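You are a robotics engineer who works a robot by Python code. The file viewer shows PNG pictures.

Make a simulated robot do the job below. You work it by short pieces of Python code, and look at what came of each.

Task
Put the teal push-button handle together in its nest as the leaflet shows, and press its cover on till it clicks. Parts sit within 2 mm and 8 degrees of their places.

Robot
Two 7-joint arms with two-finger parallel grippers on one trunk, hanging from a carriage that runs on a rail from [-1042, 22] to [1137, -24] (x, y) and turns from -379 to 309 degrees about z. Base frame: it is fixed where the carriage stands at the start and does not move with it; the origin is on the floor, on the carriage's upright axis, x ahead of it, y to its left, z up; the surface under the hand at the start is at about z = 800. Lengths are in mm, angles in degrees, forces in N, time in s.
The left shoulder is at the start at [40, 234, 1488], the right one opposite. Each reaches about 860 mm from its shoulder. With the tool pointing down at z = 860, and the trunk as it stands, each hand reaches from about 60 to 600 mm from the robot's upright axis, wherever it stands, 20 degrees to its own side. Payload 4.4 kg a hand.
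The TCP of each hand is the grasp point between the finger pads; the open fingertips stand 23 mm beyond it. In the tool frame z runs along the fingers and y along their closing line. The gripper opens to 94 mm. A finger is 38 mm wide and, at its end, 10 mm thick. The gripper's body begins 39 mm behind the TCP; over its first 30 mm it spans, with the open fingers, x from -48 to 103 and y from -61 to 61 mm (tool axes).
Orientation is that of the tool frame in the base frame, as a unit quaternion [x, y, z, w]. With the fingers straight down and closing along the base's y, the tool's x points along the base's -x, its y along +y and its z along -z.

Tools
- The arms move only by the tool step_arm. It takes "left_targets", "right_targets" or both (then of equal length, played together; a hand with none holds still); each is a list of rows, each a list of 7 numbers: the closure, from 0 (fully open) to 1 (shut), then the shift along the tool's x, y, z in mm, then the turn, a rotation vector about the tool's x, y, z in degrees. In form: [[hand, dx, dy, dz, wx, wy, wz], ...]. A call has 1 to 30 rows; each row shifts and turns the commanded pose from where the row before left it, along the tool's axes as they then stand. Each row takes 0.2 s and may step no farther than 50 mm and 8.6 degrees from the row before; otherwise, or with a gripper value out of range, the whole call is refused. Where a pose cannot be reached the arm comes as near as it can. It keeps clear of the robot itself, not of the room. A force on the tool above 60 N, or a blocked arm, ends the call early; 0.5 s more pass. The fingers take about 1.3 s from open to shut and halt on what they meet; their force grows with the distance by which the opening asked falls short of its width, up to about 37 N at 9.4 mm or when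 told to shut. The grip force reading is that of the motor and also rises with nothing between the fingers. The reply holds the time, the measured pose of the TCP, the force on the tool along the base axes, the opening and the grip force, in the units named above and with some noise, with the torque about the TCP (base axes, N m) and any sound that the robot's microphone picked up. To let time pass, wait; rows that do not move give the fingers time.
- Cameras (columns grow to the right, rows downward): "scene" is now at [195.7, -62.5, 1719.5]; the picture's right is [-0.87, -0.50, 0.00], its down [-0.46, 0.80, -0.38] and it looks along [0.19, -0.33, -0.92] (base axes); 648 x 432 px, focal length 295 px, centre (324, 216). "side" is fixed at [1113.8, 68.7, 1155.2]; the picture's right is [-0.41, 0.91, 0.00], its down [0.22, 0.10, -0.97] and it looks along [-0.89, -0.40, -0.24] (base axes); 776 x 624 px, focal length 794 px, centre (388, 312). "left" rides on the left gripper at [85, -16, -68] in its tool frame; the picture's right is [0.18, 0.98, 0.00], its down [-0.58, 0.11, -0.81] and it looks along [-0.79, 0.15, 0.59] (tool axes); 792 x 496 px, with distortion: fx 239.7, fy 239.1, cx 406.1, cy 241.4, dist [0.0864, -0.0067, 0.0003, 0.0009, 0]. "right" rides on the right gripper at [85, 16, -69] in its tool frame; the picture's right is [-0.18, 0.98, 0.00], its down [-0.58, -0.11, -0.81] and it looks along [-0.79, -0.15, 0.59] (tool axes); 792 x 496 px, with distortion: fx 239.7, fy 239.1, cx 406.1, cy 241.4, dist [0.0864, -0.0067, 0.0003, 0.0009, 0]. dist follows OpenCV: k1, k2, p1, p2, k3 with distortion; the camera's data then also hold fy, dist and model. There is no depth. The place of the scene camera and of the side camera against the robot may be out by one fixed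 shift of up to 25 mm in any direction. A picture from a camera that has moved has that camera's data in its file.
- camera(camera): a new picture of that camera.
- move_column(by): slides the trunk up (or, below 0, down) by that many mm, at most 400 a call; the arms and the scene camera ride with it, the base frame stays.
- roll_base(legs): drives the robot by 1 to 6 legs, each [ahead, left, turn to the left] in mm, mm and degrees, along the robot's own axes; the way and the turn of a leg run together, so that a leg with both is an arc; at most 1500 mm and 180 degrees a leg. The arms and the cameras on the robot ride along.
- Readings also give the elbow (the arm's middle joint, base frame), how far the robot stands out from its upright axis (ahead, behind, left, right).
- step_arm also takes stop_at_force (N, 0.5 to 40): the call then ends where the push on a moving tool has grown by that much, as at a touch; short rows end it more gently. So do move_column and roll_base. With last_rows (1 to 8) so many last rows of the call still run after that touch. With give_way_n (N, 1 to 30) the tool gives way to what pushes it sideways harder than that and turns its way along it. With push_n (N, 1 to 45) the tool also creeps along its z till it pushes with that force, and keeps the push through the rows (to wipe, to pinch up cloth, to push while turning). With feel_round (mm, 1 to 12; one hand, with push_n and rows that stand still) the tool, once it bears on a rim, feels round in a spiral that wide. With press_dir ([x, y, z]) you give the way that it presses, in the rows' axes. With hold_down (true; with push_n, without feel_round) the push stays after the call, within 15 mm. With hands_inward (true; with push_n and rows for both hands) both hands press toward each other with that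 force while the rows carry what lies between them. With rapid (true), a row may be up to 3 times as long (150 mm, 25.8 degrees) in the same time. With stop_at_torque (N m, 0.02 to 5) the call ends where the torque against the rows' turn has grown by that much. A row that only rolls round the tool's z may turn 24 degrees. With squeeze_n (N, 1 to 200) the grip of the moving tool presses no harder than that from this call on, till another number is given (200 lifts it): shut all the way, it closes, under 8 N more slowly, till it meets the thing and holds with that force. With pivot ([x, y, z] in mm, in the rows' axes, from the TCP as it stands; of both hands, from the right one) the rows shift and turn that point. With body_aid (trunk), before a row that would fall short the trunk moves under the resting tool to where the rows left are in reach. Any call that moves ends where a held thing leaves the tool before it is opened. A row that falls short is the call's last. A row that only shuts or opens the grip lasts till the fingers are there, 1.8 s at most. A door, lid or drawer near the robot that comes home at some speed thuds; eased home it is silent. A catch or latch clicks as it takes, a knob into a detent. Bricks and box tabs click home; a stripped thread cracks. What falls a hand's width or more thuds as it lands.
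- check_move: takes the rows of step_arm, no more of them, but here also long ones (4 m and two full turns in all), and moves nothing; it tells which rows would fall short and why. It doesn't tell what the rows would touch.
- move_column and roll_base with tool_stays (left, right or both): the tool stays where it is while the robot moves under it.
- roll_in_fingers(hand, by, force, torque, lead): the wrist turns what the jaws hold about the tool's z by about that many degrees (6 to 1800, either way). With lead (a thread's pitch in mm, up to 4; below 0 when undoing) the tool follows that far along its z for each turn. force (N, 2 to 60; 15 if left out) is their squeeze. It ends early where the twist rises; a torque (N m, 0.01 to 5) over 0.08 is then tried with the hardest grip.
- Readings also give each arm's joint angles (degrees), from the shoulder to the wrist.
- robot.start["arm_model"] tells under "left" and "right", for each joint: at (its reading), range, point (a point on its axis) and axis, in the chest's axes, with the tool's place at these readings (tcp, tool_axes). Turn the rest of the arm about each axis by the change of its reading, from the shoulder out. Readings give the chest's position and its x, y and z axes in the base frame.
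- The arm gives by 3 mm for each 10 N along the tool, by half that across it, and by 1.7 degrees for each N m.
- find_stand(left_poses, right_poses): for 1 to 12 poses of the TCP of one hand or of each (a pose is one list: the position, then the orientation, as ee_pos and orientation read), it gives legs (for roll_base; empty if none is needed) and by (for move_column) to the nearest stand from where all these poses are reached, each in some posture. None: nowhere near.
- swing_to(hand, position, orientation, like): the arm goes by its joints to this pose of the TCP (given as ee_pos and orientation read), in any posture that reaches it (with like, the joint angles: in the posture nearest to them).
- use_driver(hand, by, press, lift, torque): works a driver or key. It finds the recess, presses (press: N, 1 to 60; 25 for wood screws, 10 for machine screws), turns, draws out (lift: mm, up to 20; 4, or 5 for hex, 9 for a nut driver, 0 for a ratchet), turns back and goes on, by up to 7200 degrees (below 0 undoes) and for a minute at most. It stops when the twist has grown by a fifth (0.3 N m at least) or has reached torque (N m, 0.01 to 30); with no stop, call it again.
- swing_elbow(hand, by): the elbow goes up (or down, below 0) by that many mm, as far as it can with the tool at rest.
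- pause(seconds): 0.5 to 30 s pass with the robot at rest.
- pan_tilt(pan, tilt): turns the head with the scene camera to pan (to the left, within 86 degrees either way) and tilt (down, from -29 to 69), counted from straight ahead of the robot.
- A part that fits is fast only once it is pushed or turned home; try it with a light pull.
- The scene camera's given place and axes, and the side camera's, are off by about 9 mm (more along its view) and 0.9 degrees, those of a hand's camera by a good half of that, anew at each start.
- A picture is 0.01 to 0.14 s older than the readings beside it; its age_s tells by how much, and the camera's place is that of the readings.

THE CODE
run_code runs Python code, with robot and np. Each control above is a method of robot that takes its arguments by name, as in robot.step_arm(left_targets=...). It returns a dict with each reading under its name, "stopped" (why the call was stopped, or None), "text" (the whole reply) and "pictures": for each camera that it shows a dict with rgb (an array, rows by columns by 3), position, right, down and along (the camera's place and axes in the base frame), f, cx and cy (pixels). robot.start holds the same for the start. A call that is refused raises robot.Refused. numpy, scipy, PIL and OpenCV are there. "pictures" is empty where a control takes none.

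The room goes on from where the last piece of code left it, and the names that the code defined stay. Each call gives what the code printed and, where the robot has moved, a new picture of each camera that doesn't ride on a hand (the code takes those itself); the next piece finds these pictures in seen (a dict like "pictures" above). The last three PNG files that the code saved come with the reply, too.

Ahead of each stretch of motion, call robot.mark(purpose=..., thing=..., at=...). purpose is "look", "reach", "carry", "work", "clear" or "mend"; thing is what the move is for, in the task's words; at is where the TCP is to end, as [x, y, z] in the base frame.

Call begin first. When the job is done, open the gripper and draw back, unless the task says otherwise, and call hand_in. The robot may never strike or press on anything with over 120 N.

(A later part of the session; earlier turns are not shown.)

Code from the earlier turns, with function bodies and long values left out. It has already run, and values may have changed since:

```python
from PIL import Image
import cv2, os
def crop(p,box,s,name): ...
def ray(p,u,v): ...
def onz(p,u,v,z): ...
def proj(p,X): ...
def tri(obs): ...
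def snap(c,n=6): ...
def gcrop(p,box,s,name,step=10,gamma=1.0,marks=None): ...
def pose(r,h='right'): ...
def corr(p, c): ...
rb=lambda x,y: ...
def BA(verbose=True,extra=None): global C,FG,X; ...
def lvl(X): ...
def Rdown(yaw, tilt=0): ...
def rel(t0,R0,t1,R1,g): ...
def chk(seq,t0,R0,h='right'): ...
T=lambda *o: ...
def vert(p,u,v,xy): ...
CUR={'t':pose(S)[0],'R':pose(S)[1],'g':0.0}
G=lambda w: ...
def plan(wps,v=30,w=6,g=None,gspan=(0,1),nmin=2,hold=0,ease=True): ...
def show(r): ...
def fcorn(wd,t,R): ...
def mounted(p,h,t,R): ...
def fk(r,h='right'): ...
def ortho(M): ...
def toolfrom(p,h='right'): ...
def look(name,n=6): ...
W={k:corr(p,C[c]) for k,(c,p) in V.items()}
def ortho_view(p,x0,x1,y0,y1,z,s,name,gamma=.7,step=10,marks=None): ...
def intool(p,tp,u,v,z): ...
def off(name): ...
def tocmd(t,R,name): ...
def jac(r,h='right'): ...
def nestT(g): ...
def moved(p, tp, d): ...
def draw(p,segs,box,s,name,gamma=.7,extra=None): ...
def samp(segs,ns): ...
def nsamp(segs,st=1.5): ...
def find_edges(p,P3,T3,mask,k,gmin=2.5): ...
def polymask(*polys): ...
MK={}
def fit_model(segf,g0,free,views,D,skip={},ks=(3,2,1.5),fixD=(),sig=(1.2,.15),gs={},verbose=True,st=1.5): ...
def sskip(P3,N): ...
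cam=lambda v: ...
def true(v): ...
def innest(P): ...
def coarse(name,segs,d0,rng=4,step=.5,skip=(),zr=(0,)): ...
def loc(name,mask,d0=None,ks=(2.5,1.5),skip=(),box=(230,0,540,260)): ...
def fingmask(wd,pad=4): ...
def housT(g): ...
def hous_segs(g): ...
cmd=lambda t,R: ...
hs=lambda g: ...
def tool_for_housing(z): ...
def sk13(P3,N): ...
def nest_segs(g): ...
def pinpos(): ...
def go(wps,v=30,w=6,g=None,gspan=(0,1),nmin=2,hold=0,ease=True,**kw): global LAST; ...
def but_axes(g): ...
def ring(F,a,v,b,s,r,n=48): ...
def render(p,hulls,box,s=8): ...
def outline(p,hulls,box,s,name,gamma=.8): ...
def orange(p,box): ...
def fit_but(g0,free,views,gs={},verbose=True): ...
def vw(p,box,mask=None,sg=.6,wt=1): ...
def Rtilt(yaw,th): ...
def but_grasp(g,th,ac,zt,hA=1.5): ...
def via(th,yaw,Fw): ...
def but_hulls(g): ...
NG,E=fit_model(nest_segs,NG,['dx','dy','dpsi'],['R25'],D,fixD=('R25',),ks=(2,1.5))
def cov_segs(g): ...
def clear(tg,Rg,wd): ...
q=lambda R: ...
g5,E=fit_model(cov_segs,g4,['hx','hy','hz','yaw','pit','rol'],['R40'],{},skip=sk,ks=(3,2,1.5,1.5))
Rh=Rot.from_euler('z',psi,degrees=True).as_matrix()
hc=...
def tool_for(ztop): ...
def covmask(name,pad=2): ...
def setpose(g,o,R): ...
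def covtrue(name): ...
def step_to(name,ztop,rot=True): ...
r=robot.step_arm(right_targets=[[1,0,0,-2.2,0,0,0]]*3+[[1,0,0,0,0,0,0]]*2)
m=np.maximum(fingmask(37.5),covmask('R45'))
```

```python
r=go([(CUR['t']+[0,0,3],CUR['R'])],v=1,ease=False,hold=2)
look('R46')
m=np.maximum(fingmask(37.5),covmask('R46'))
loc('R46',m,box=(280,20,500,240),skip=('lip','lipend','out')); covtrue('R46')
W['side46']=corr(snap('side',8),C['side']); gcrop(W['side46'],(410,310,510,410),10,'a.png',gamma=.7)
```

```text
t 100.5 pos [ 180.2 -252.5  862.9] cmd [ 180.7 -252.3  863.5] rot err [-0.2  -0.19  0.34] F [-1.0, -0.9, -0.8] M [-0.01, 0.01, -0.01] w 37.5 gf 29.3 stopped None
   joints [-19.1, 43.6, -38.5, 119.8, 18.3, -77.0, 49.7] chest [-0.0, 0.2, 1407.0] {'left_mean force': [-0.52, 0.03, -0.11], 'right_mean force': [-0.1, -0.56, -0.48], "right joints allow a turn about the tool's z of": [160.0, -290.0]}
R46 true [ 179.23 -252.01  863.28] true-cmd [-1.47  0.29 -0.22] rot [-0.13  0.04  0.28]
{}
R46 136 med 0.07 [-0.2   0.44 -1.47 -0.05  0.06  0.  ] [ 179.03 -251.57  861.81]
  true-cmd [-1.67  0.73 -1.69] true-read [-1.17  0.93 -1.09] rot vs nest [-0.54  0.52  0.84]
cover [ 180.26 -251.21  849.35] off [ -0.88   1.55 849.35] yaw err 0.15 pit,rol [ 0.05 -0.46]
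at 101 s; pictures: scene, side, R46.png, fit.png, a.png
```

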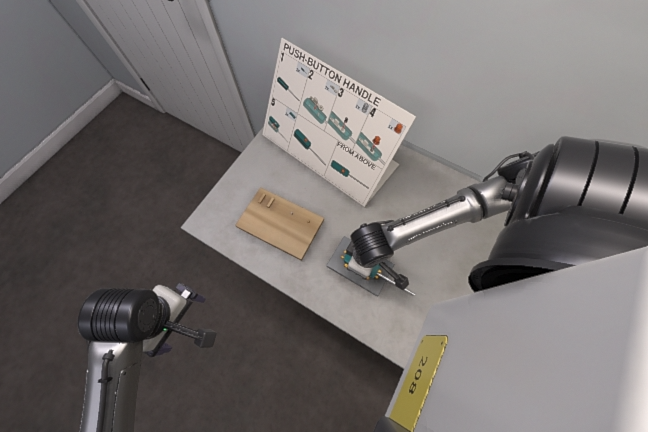

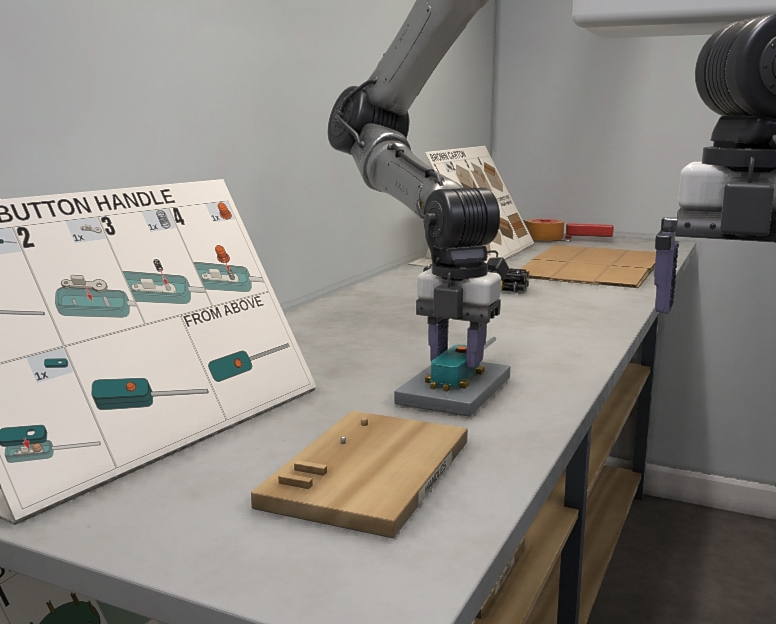

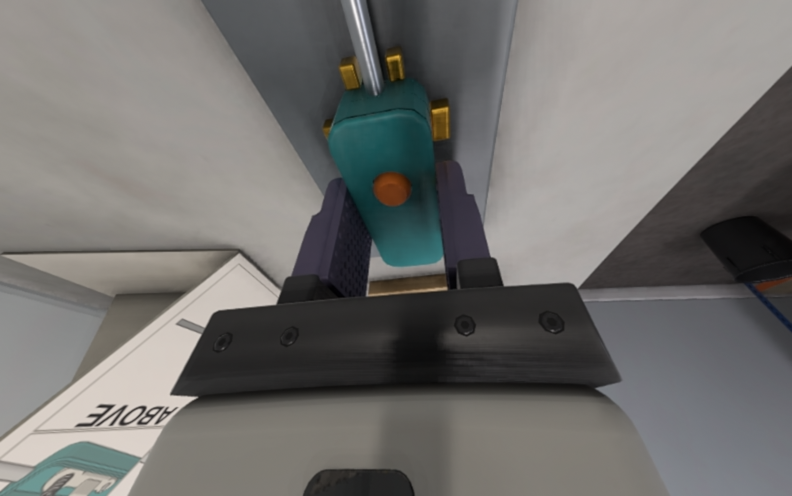

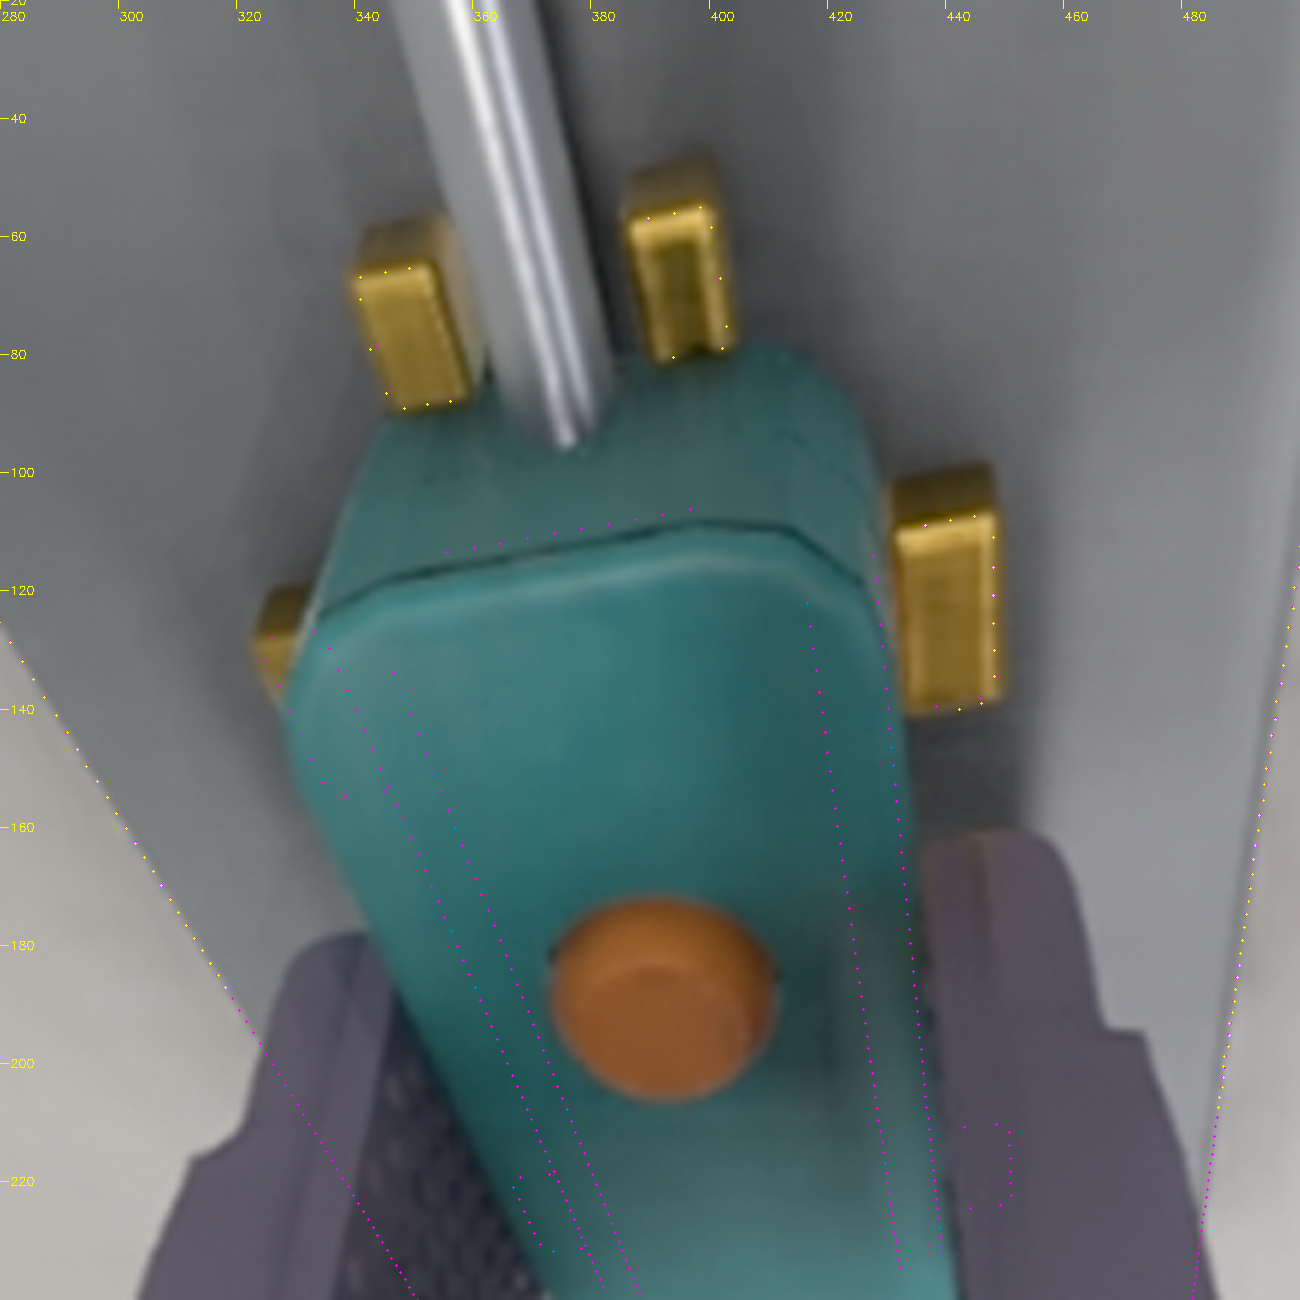

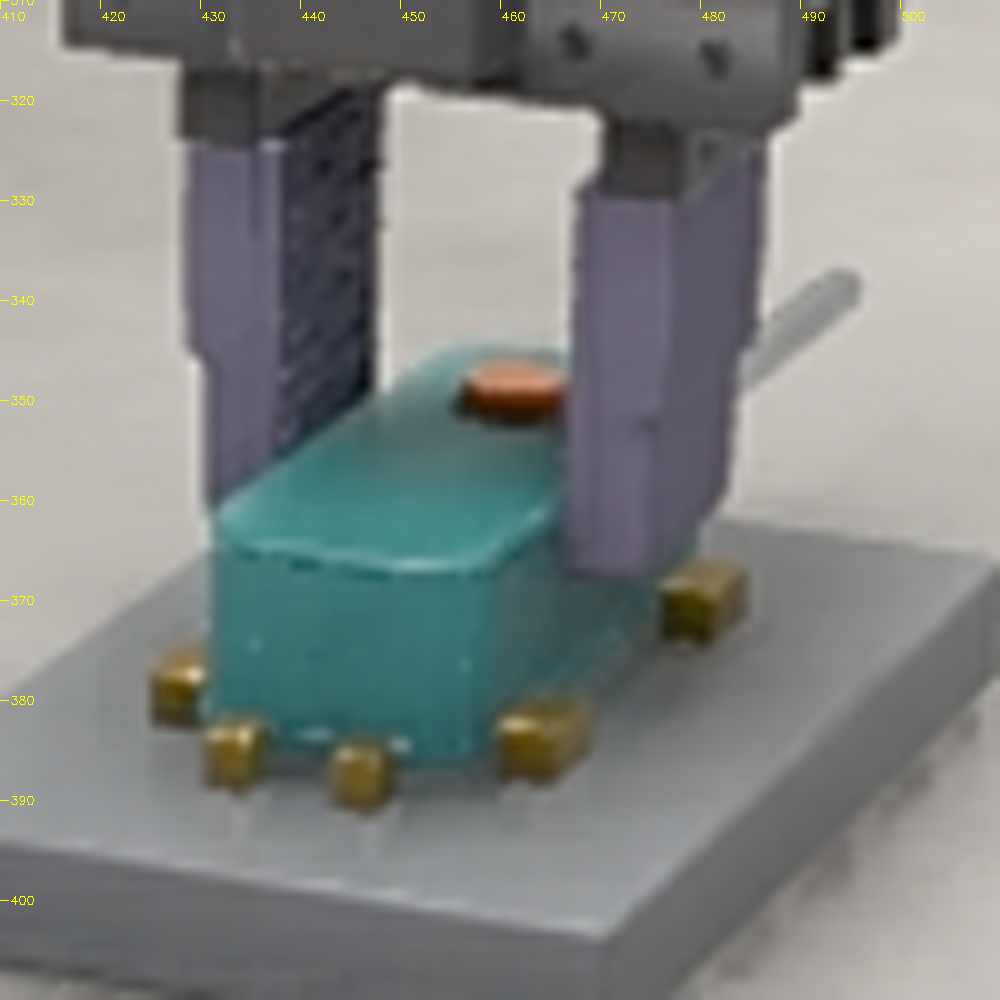

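```python
robot.mark(purpose='carry',thing='push-button handle',at=[180.5,-253.3,859.5])
r=go([(CUR['t']+[.6,-.8,-1.8],CUR['R']),(CUR['t']+[.6,-.8,-5.5],CUR['R'])],v=1.4,ease=False,stop_at_force=3)
look('R47')
m=np.maximum(fingmask(37.5),covmask('R47'))
loc('R47',m,box=(280,20,500,240),skip=('lip','lipend','out')); covtrue('R47')
W['side47']=corr(snap('side',8),C['side']); gcrop(W['side47'],(410,310,510,410),10,'a.png',gamma=.7)
```

```text
t 102.1 pos [ 180.1 -254.9  860.6] cmd [ 181.3 -253.1  858. ] rot err [-0.09  0.04  0.34] F [-0.1, 0.6, 0.7] M [0.05, 0.04, -0.01] w 37.5 gf 28.7 stopped stopped in row 5 (right hand): the force on the tool changed by as much as was asked; the commanded pose now lies on the row's line, as far along as the tool got
   joints [-19.0, 43.5, -38.5, 119.1, 18.5, -76.6, 49.4] chest [-0.0, 0.2, 1407.0] {"right joints allow a turn about the tool's z of": [160.0, -290.0], 'stopped in row 5 (right hand)': "the force on the tool changed by as much as was asked; the commanded pose now lies on the row's line, as far along as the tool got"}
STOPPED after 5 planned rows
R47 true [ 181.92 -253.59  859.78] true-cmd [ 0.62 -0.49  1.78] rot [-0.14 -0.03  0.31]
{}
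R47 141 med 0.06 [-1.95  1.01 -1.13 -0.03  0.15 -0.04] [ 179.97 -252.58  858.65]
  true-cmd [-1.33  0.52  0.65] true-read [-0.13  2.32 -1.95] rot vs nest [-0.54  0.54  0.83]
cover [ 181.19 -252.21  846.19] off [  0.08   0.57 846.19] yaw err 0.14 pit,rol [ 0.08 -0.46]
at 102 s; pictures: scene, side, R47.png, fit.png, a.png
```

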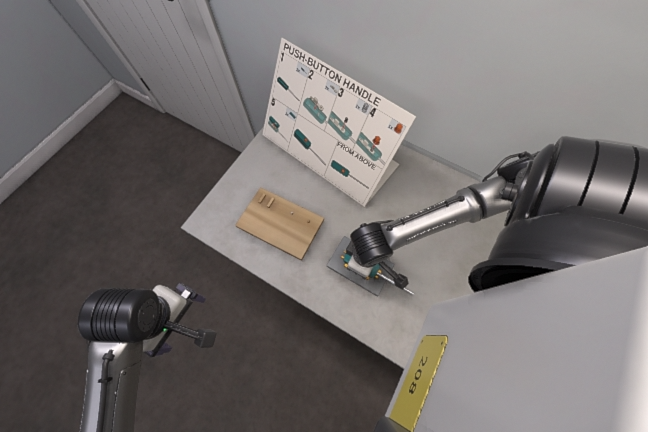

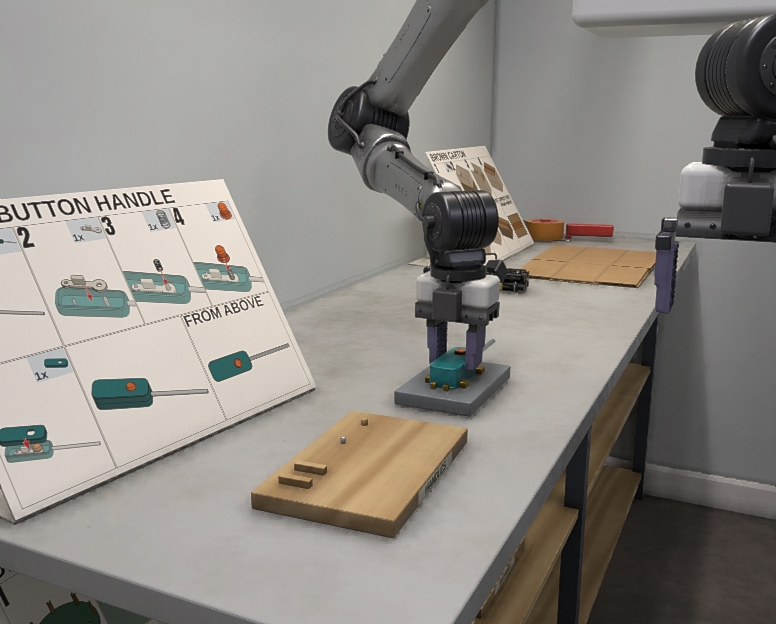

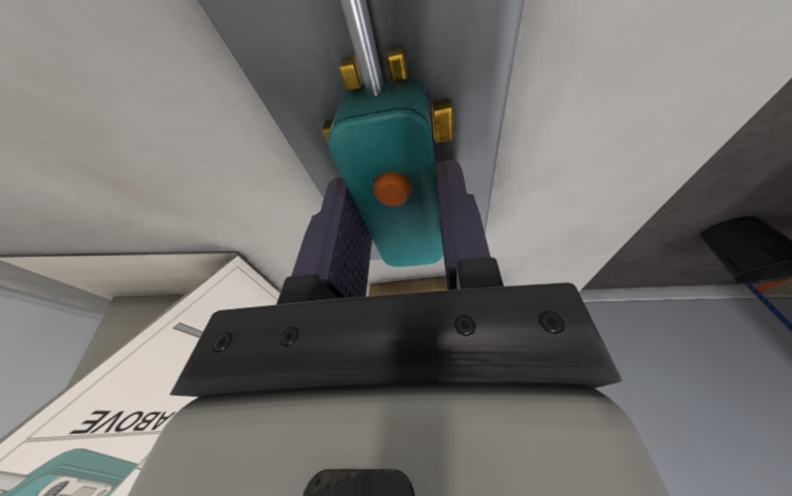

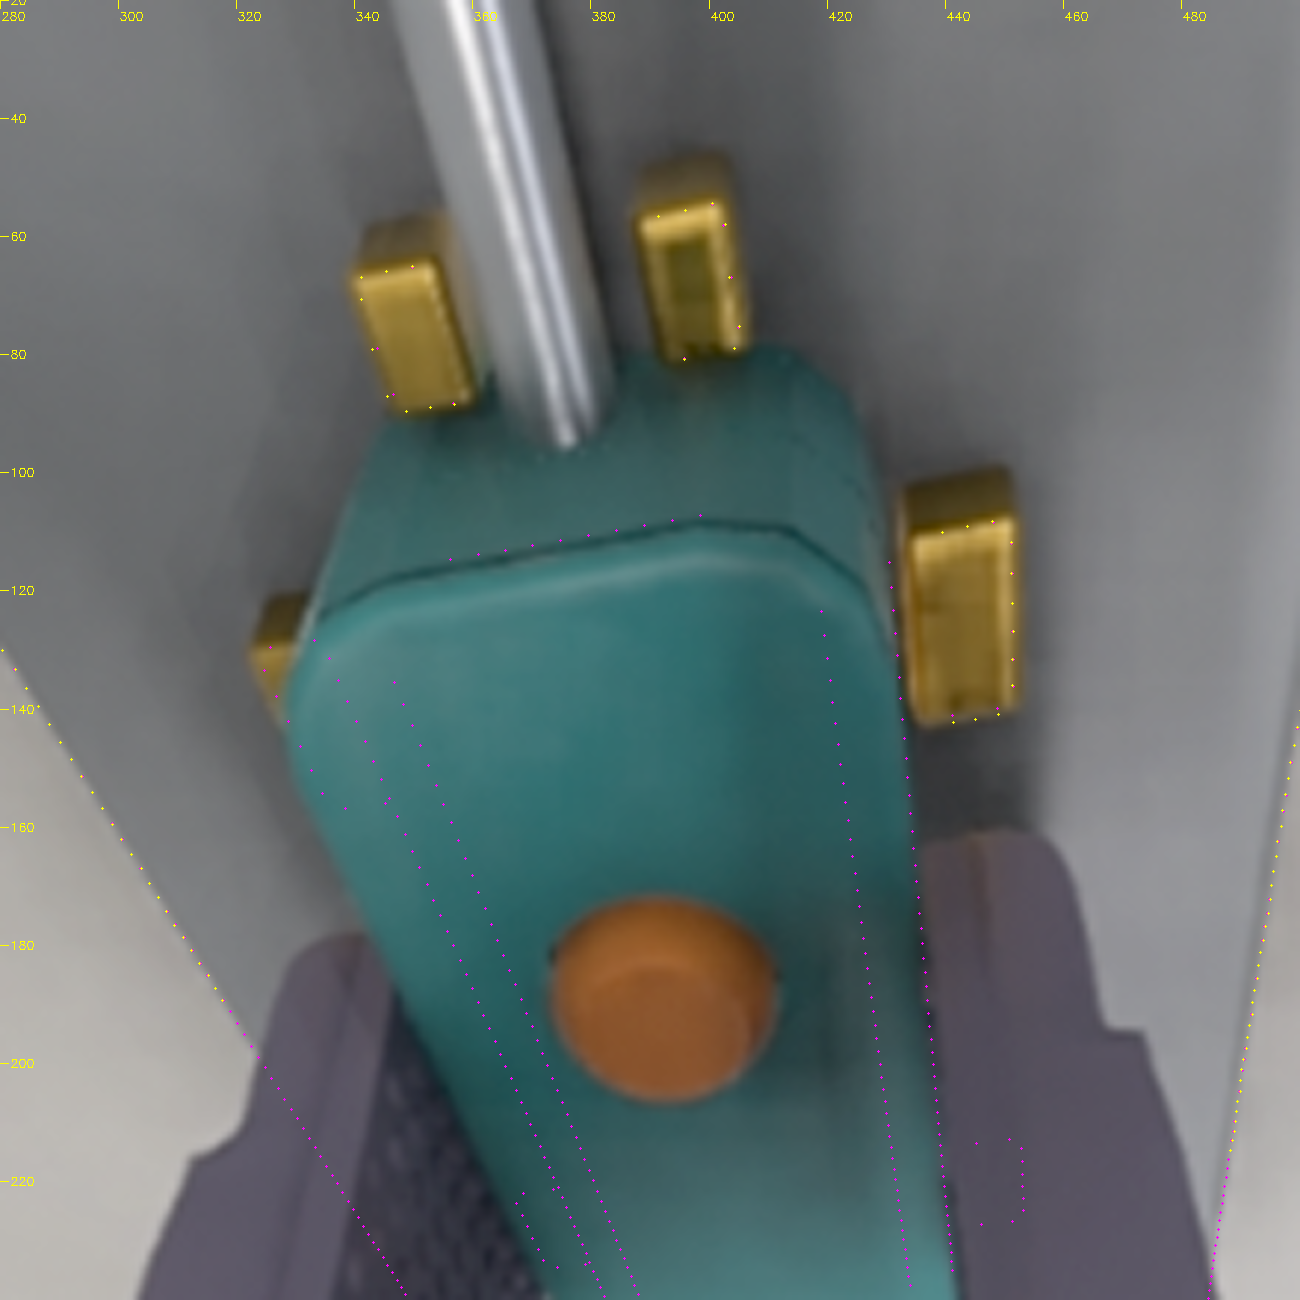

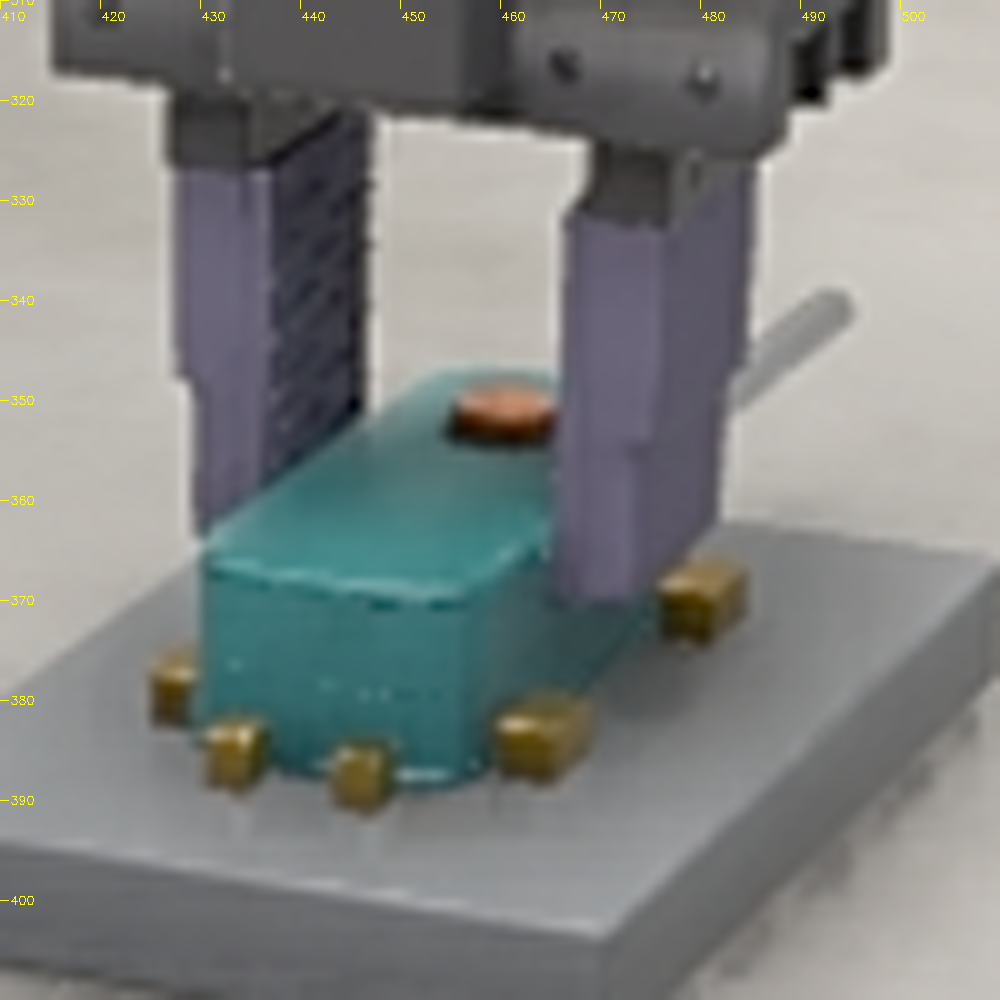

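```python
CUR['t']=np.array([181.3,-253.1,860.3])
robot.mark(purpose='clear',thing='push-button handle',at=[181.3,-253.1,965])
r=robot.step_arm(right_targets=[[G(60),0,0,0,0,0,0]]); LAST=r; CUR['g']=G(60); show(r)
if r['right_grip_width']>52:
    go([(CUR['t']+[0,0,105],CUR['R'])],v=22,g=0.0,gspan=(0,.7))
    look('R48')
    W['side48']=corr(snap('side',10),C['side']); gcrop(W['side48'],(390,310,520,420),8,'a.png',gamma=.7)
    gcrop(W['R48'],(330,0,490,160),7,'b.png',gamma=.7)
```

```text
t 102.8 pos [ 180.1 -254.9  860.6] cmd [ 181.3 -253.1  860.3] rot err [-0.09  0.04  0.34] F [-0.5, -0.5, -0.4] M [-0.01, -0.01, -0.02] w 60.4 gf 0.1 stopped None
   joints [-18.9, 43.5, -38.5, 119.1, 18.5, -76.6, 49.4] chest [-0.0, 0.2, 1407.0] {'left_mean force': [-0.16, 0.31, -0.32], 'right_mean force': [-0.27, 0.02, 0.07], "right joints allow a turn about the tool's z of": [160.0, -290.0]}
t 104.6 pos [ 179.1 -252.7  965.5] cmd [ 181.3 -253.1  965.3] rot err [ 0.03 -0.19  0.34] F [1.3, -0.2, 0.2] M [0.0, -0.01, -0.01] w 93.8 gf 0.1 stopped None
   joints [-19.7, 49.2, -33.8, 137.8, 23.8, -90.4, 54.3] chest [-0.0, 0.1, 1407.0] {"right joints allow a turn about the tool's z of": [170.0, -260.0]}
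R48 true [ 179.86 -253.53  965.21] true-cmd [-1.44 -0.43 -0.09] rot [-0.04 -0.14  0.32]
at 105 s; pictures: scene, side, R48.png, a.png, b.png
```

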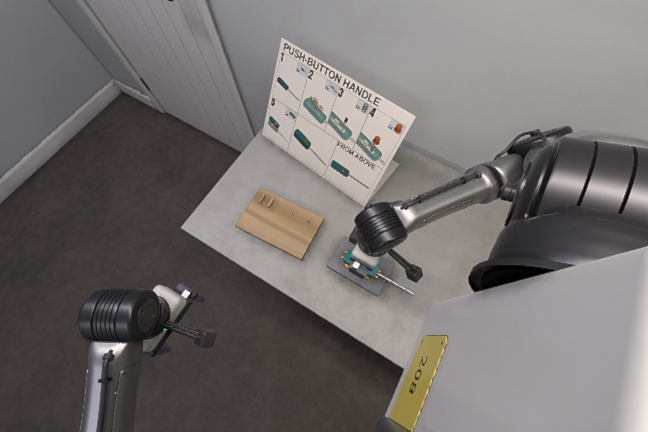

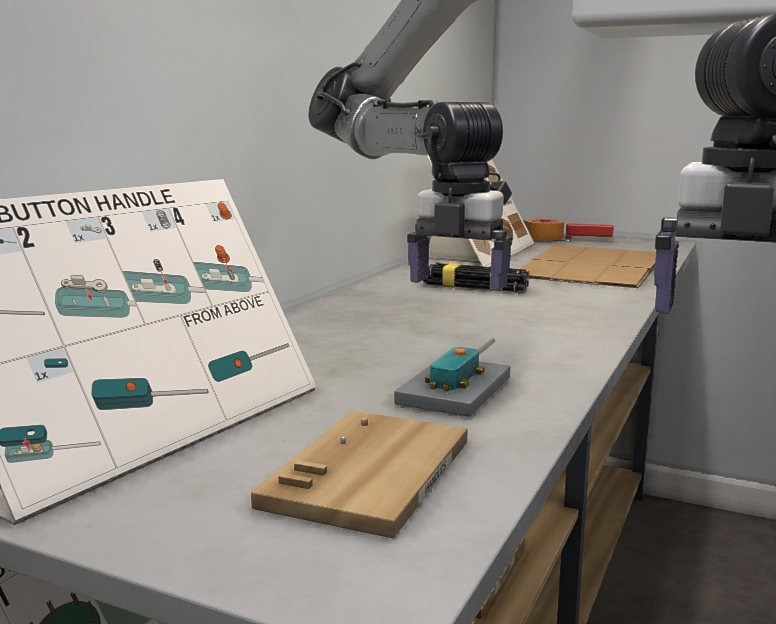

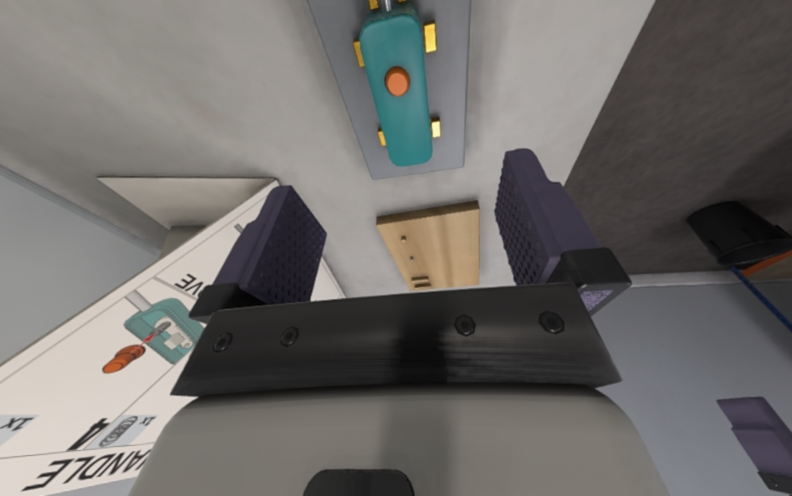

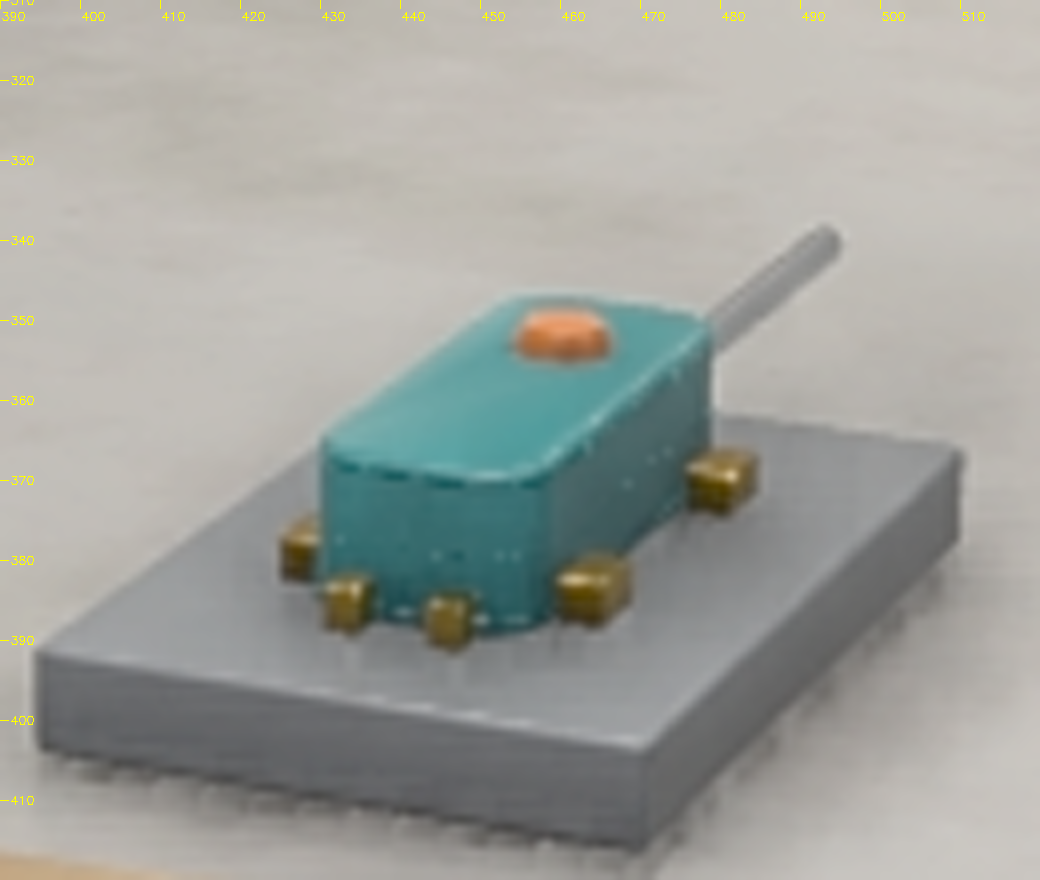

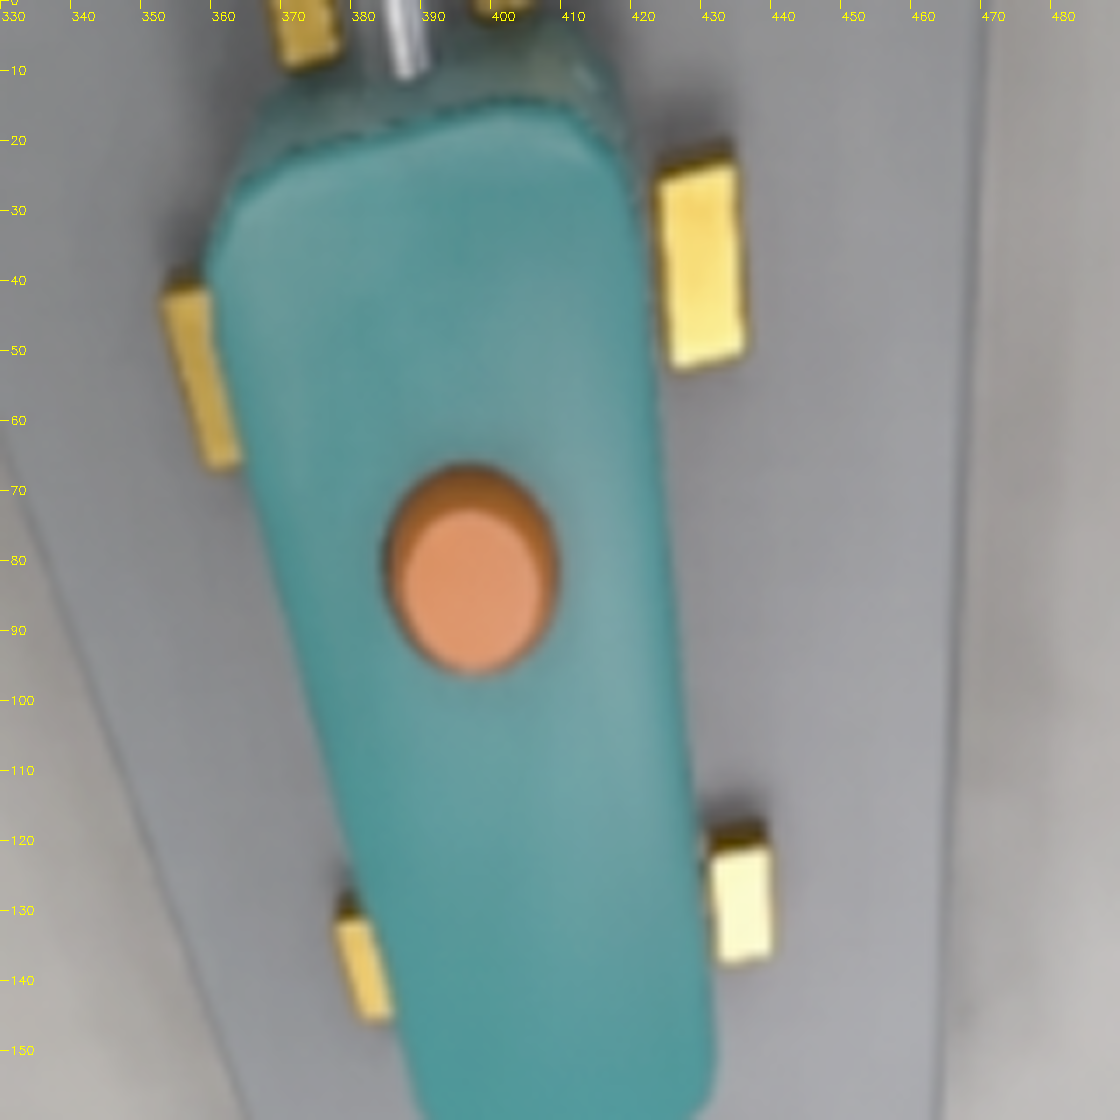

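```python
g8=setpose(g5,hc+[0,.5,846],Rh)
P=np.array([housT(g8)[0]+Rh@np.array([x,y,z]) for x in(-48,48) for y in(-19,19) for z in(0,-13.6)])
mm=np.zeros((496,792),np.uint8); cv2.fillConvexPoly(mm,cv2.convexHull(proj(W['R48'],P).astype(np.int32)),1)
loc('R48',np.maximum(fingmask(94),cv2.dilate(mm,np.ones((3,3),np.uint8))),box=(290,0,500,200),skip=('lip','lipend','out'))
W['R48c']=cam('R48'); MK['R48c']=None
g9,E=fit_model(cov_segs,g8,['hx','hy','hz','yaw'],['R48c'],{},skip={'R48c':('bend+1','bend-1','bot-1','bot+1','tend-1','hole')},ks=(2,1.5))
print('vs nest',innest(housT(g9)[0]),g9['yaw']-NG['psi'])
Image.fromarray(np.hstack([W['side0']['rgb'],W['side48']['rgb']])).save('a.png')
```

```text
{}
R48 236 med 0.1 [-0.23  1.36 -2.55  0.05  0.14  0.02] [ 179.63 -252.17  962.66]
  true-cmd [-1.67  0.93 -2.64] true-read [ 0.53  0.53 -2.84] rot vs nest [-0.35  0.43  0.91]
{'hx': 180.0, 'hy': -252.29, 'hz': 846.57, 'yaw': -1.11}
R48c 96 med 0.1 None 
vs nest [ -1.26   0.   846.57] 0.4811415562829311
at 105 s; pictures: fit.png, a.png
```

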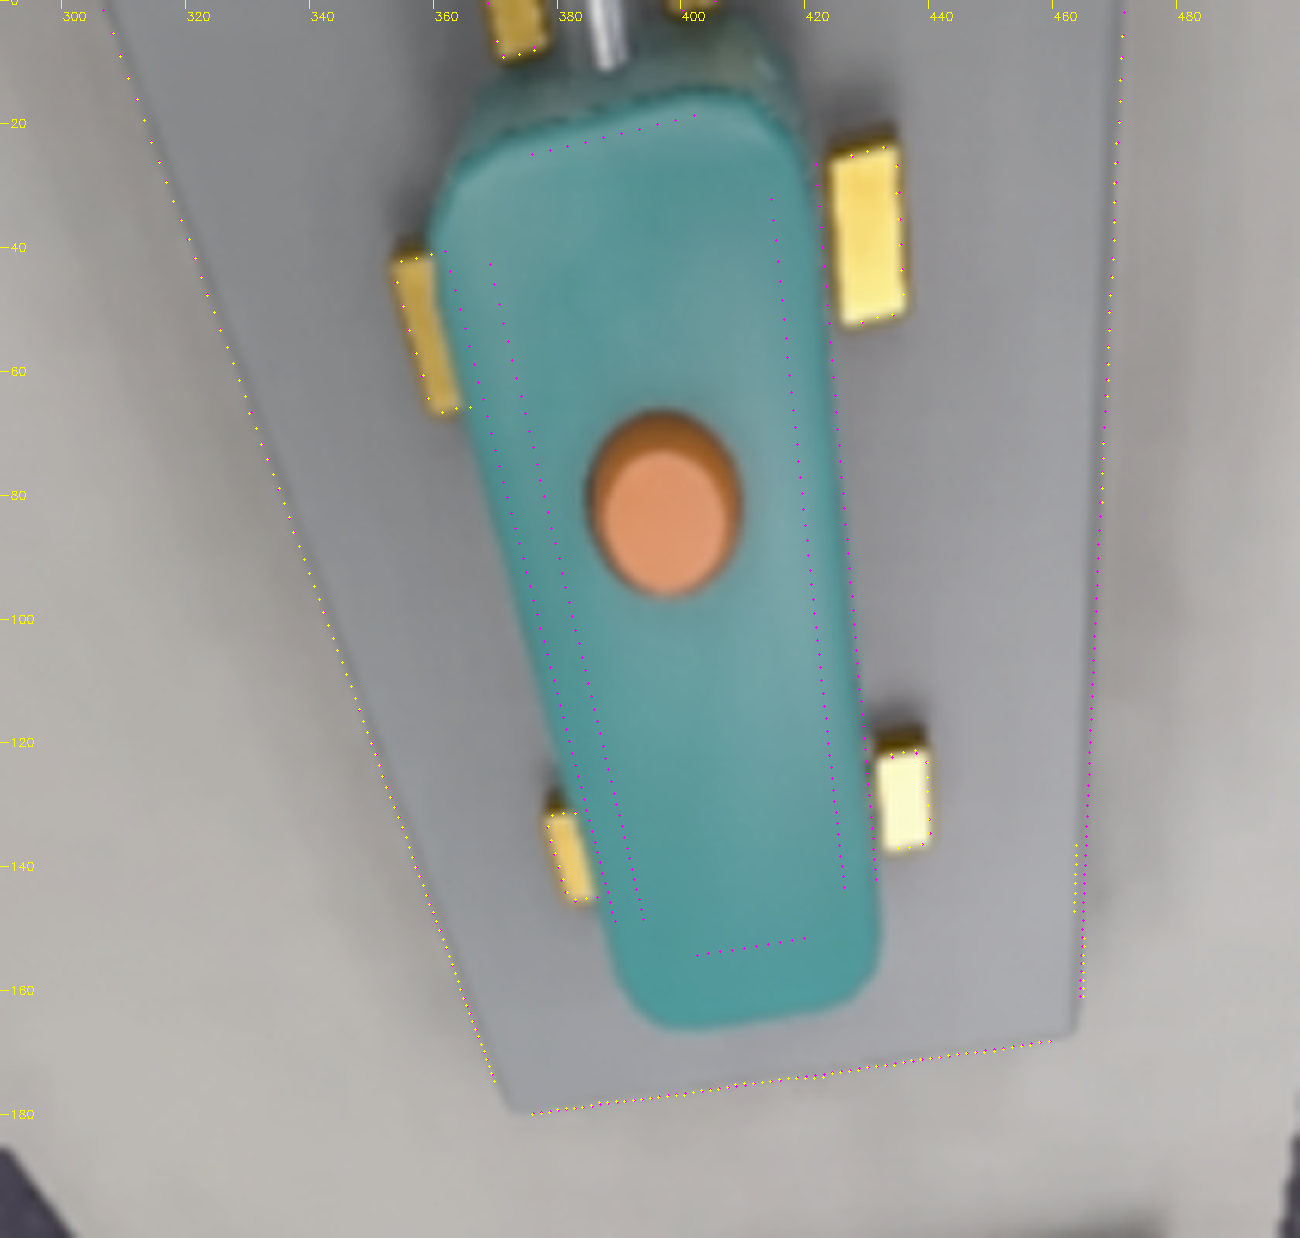

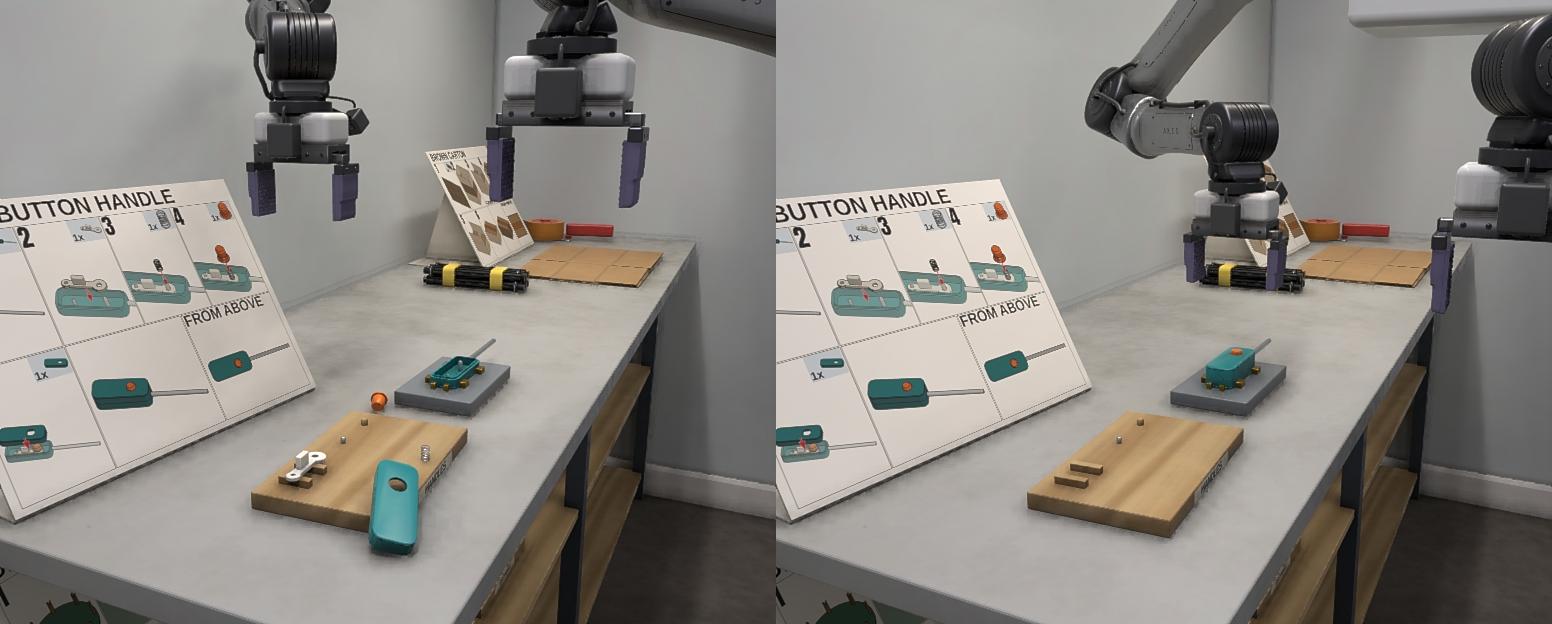

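Request:
hand_in()

```text
Handed in.
```

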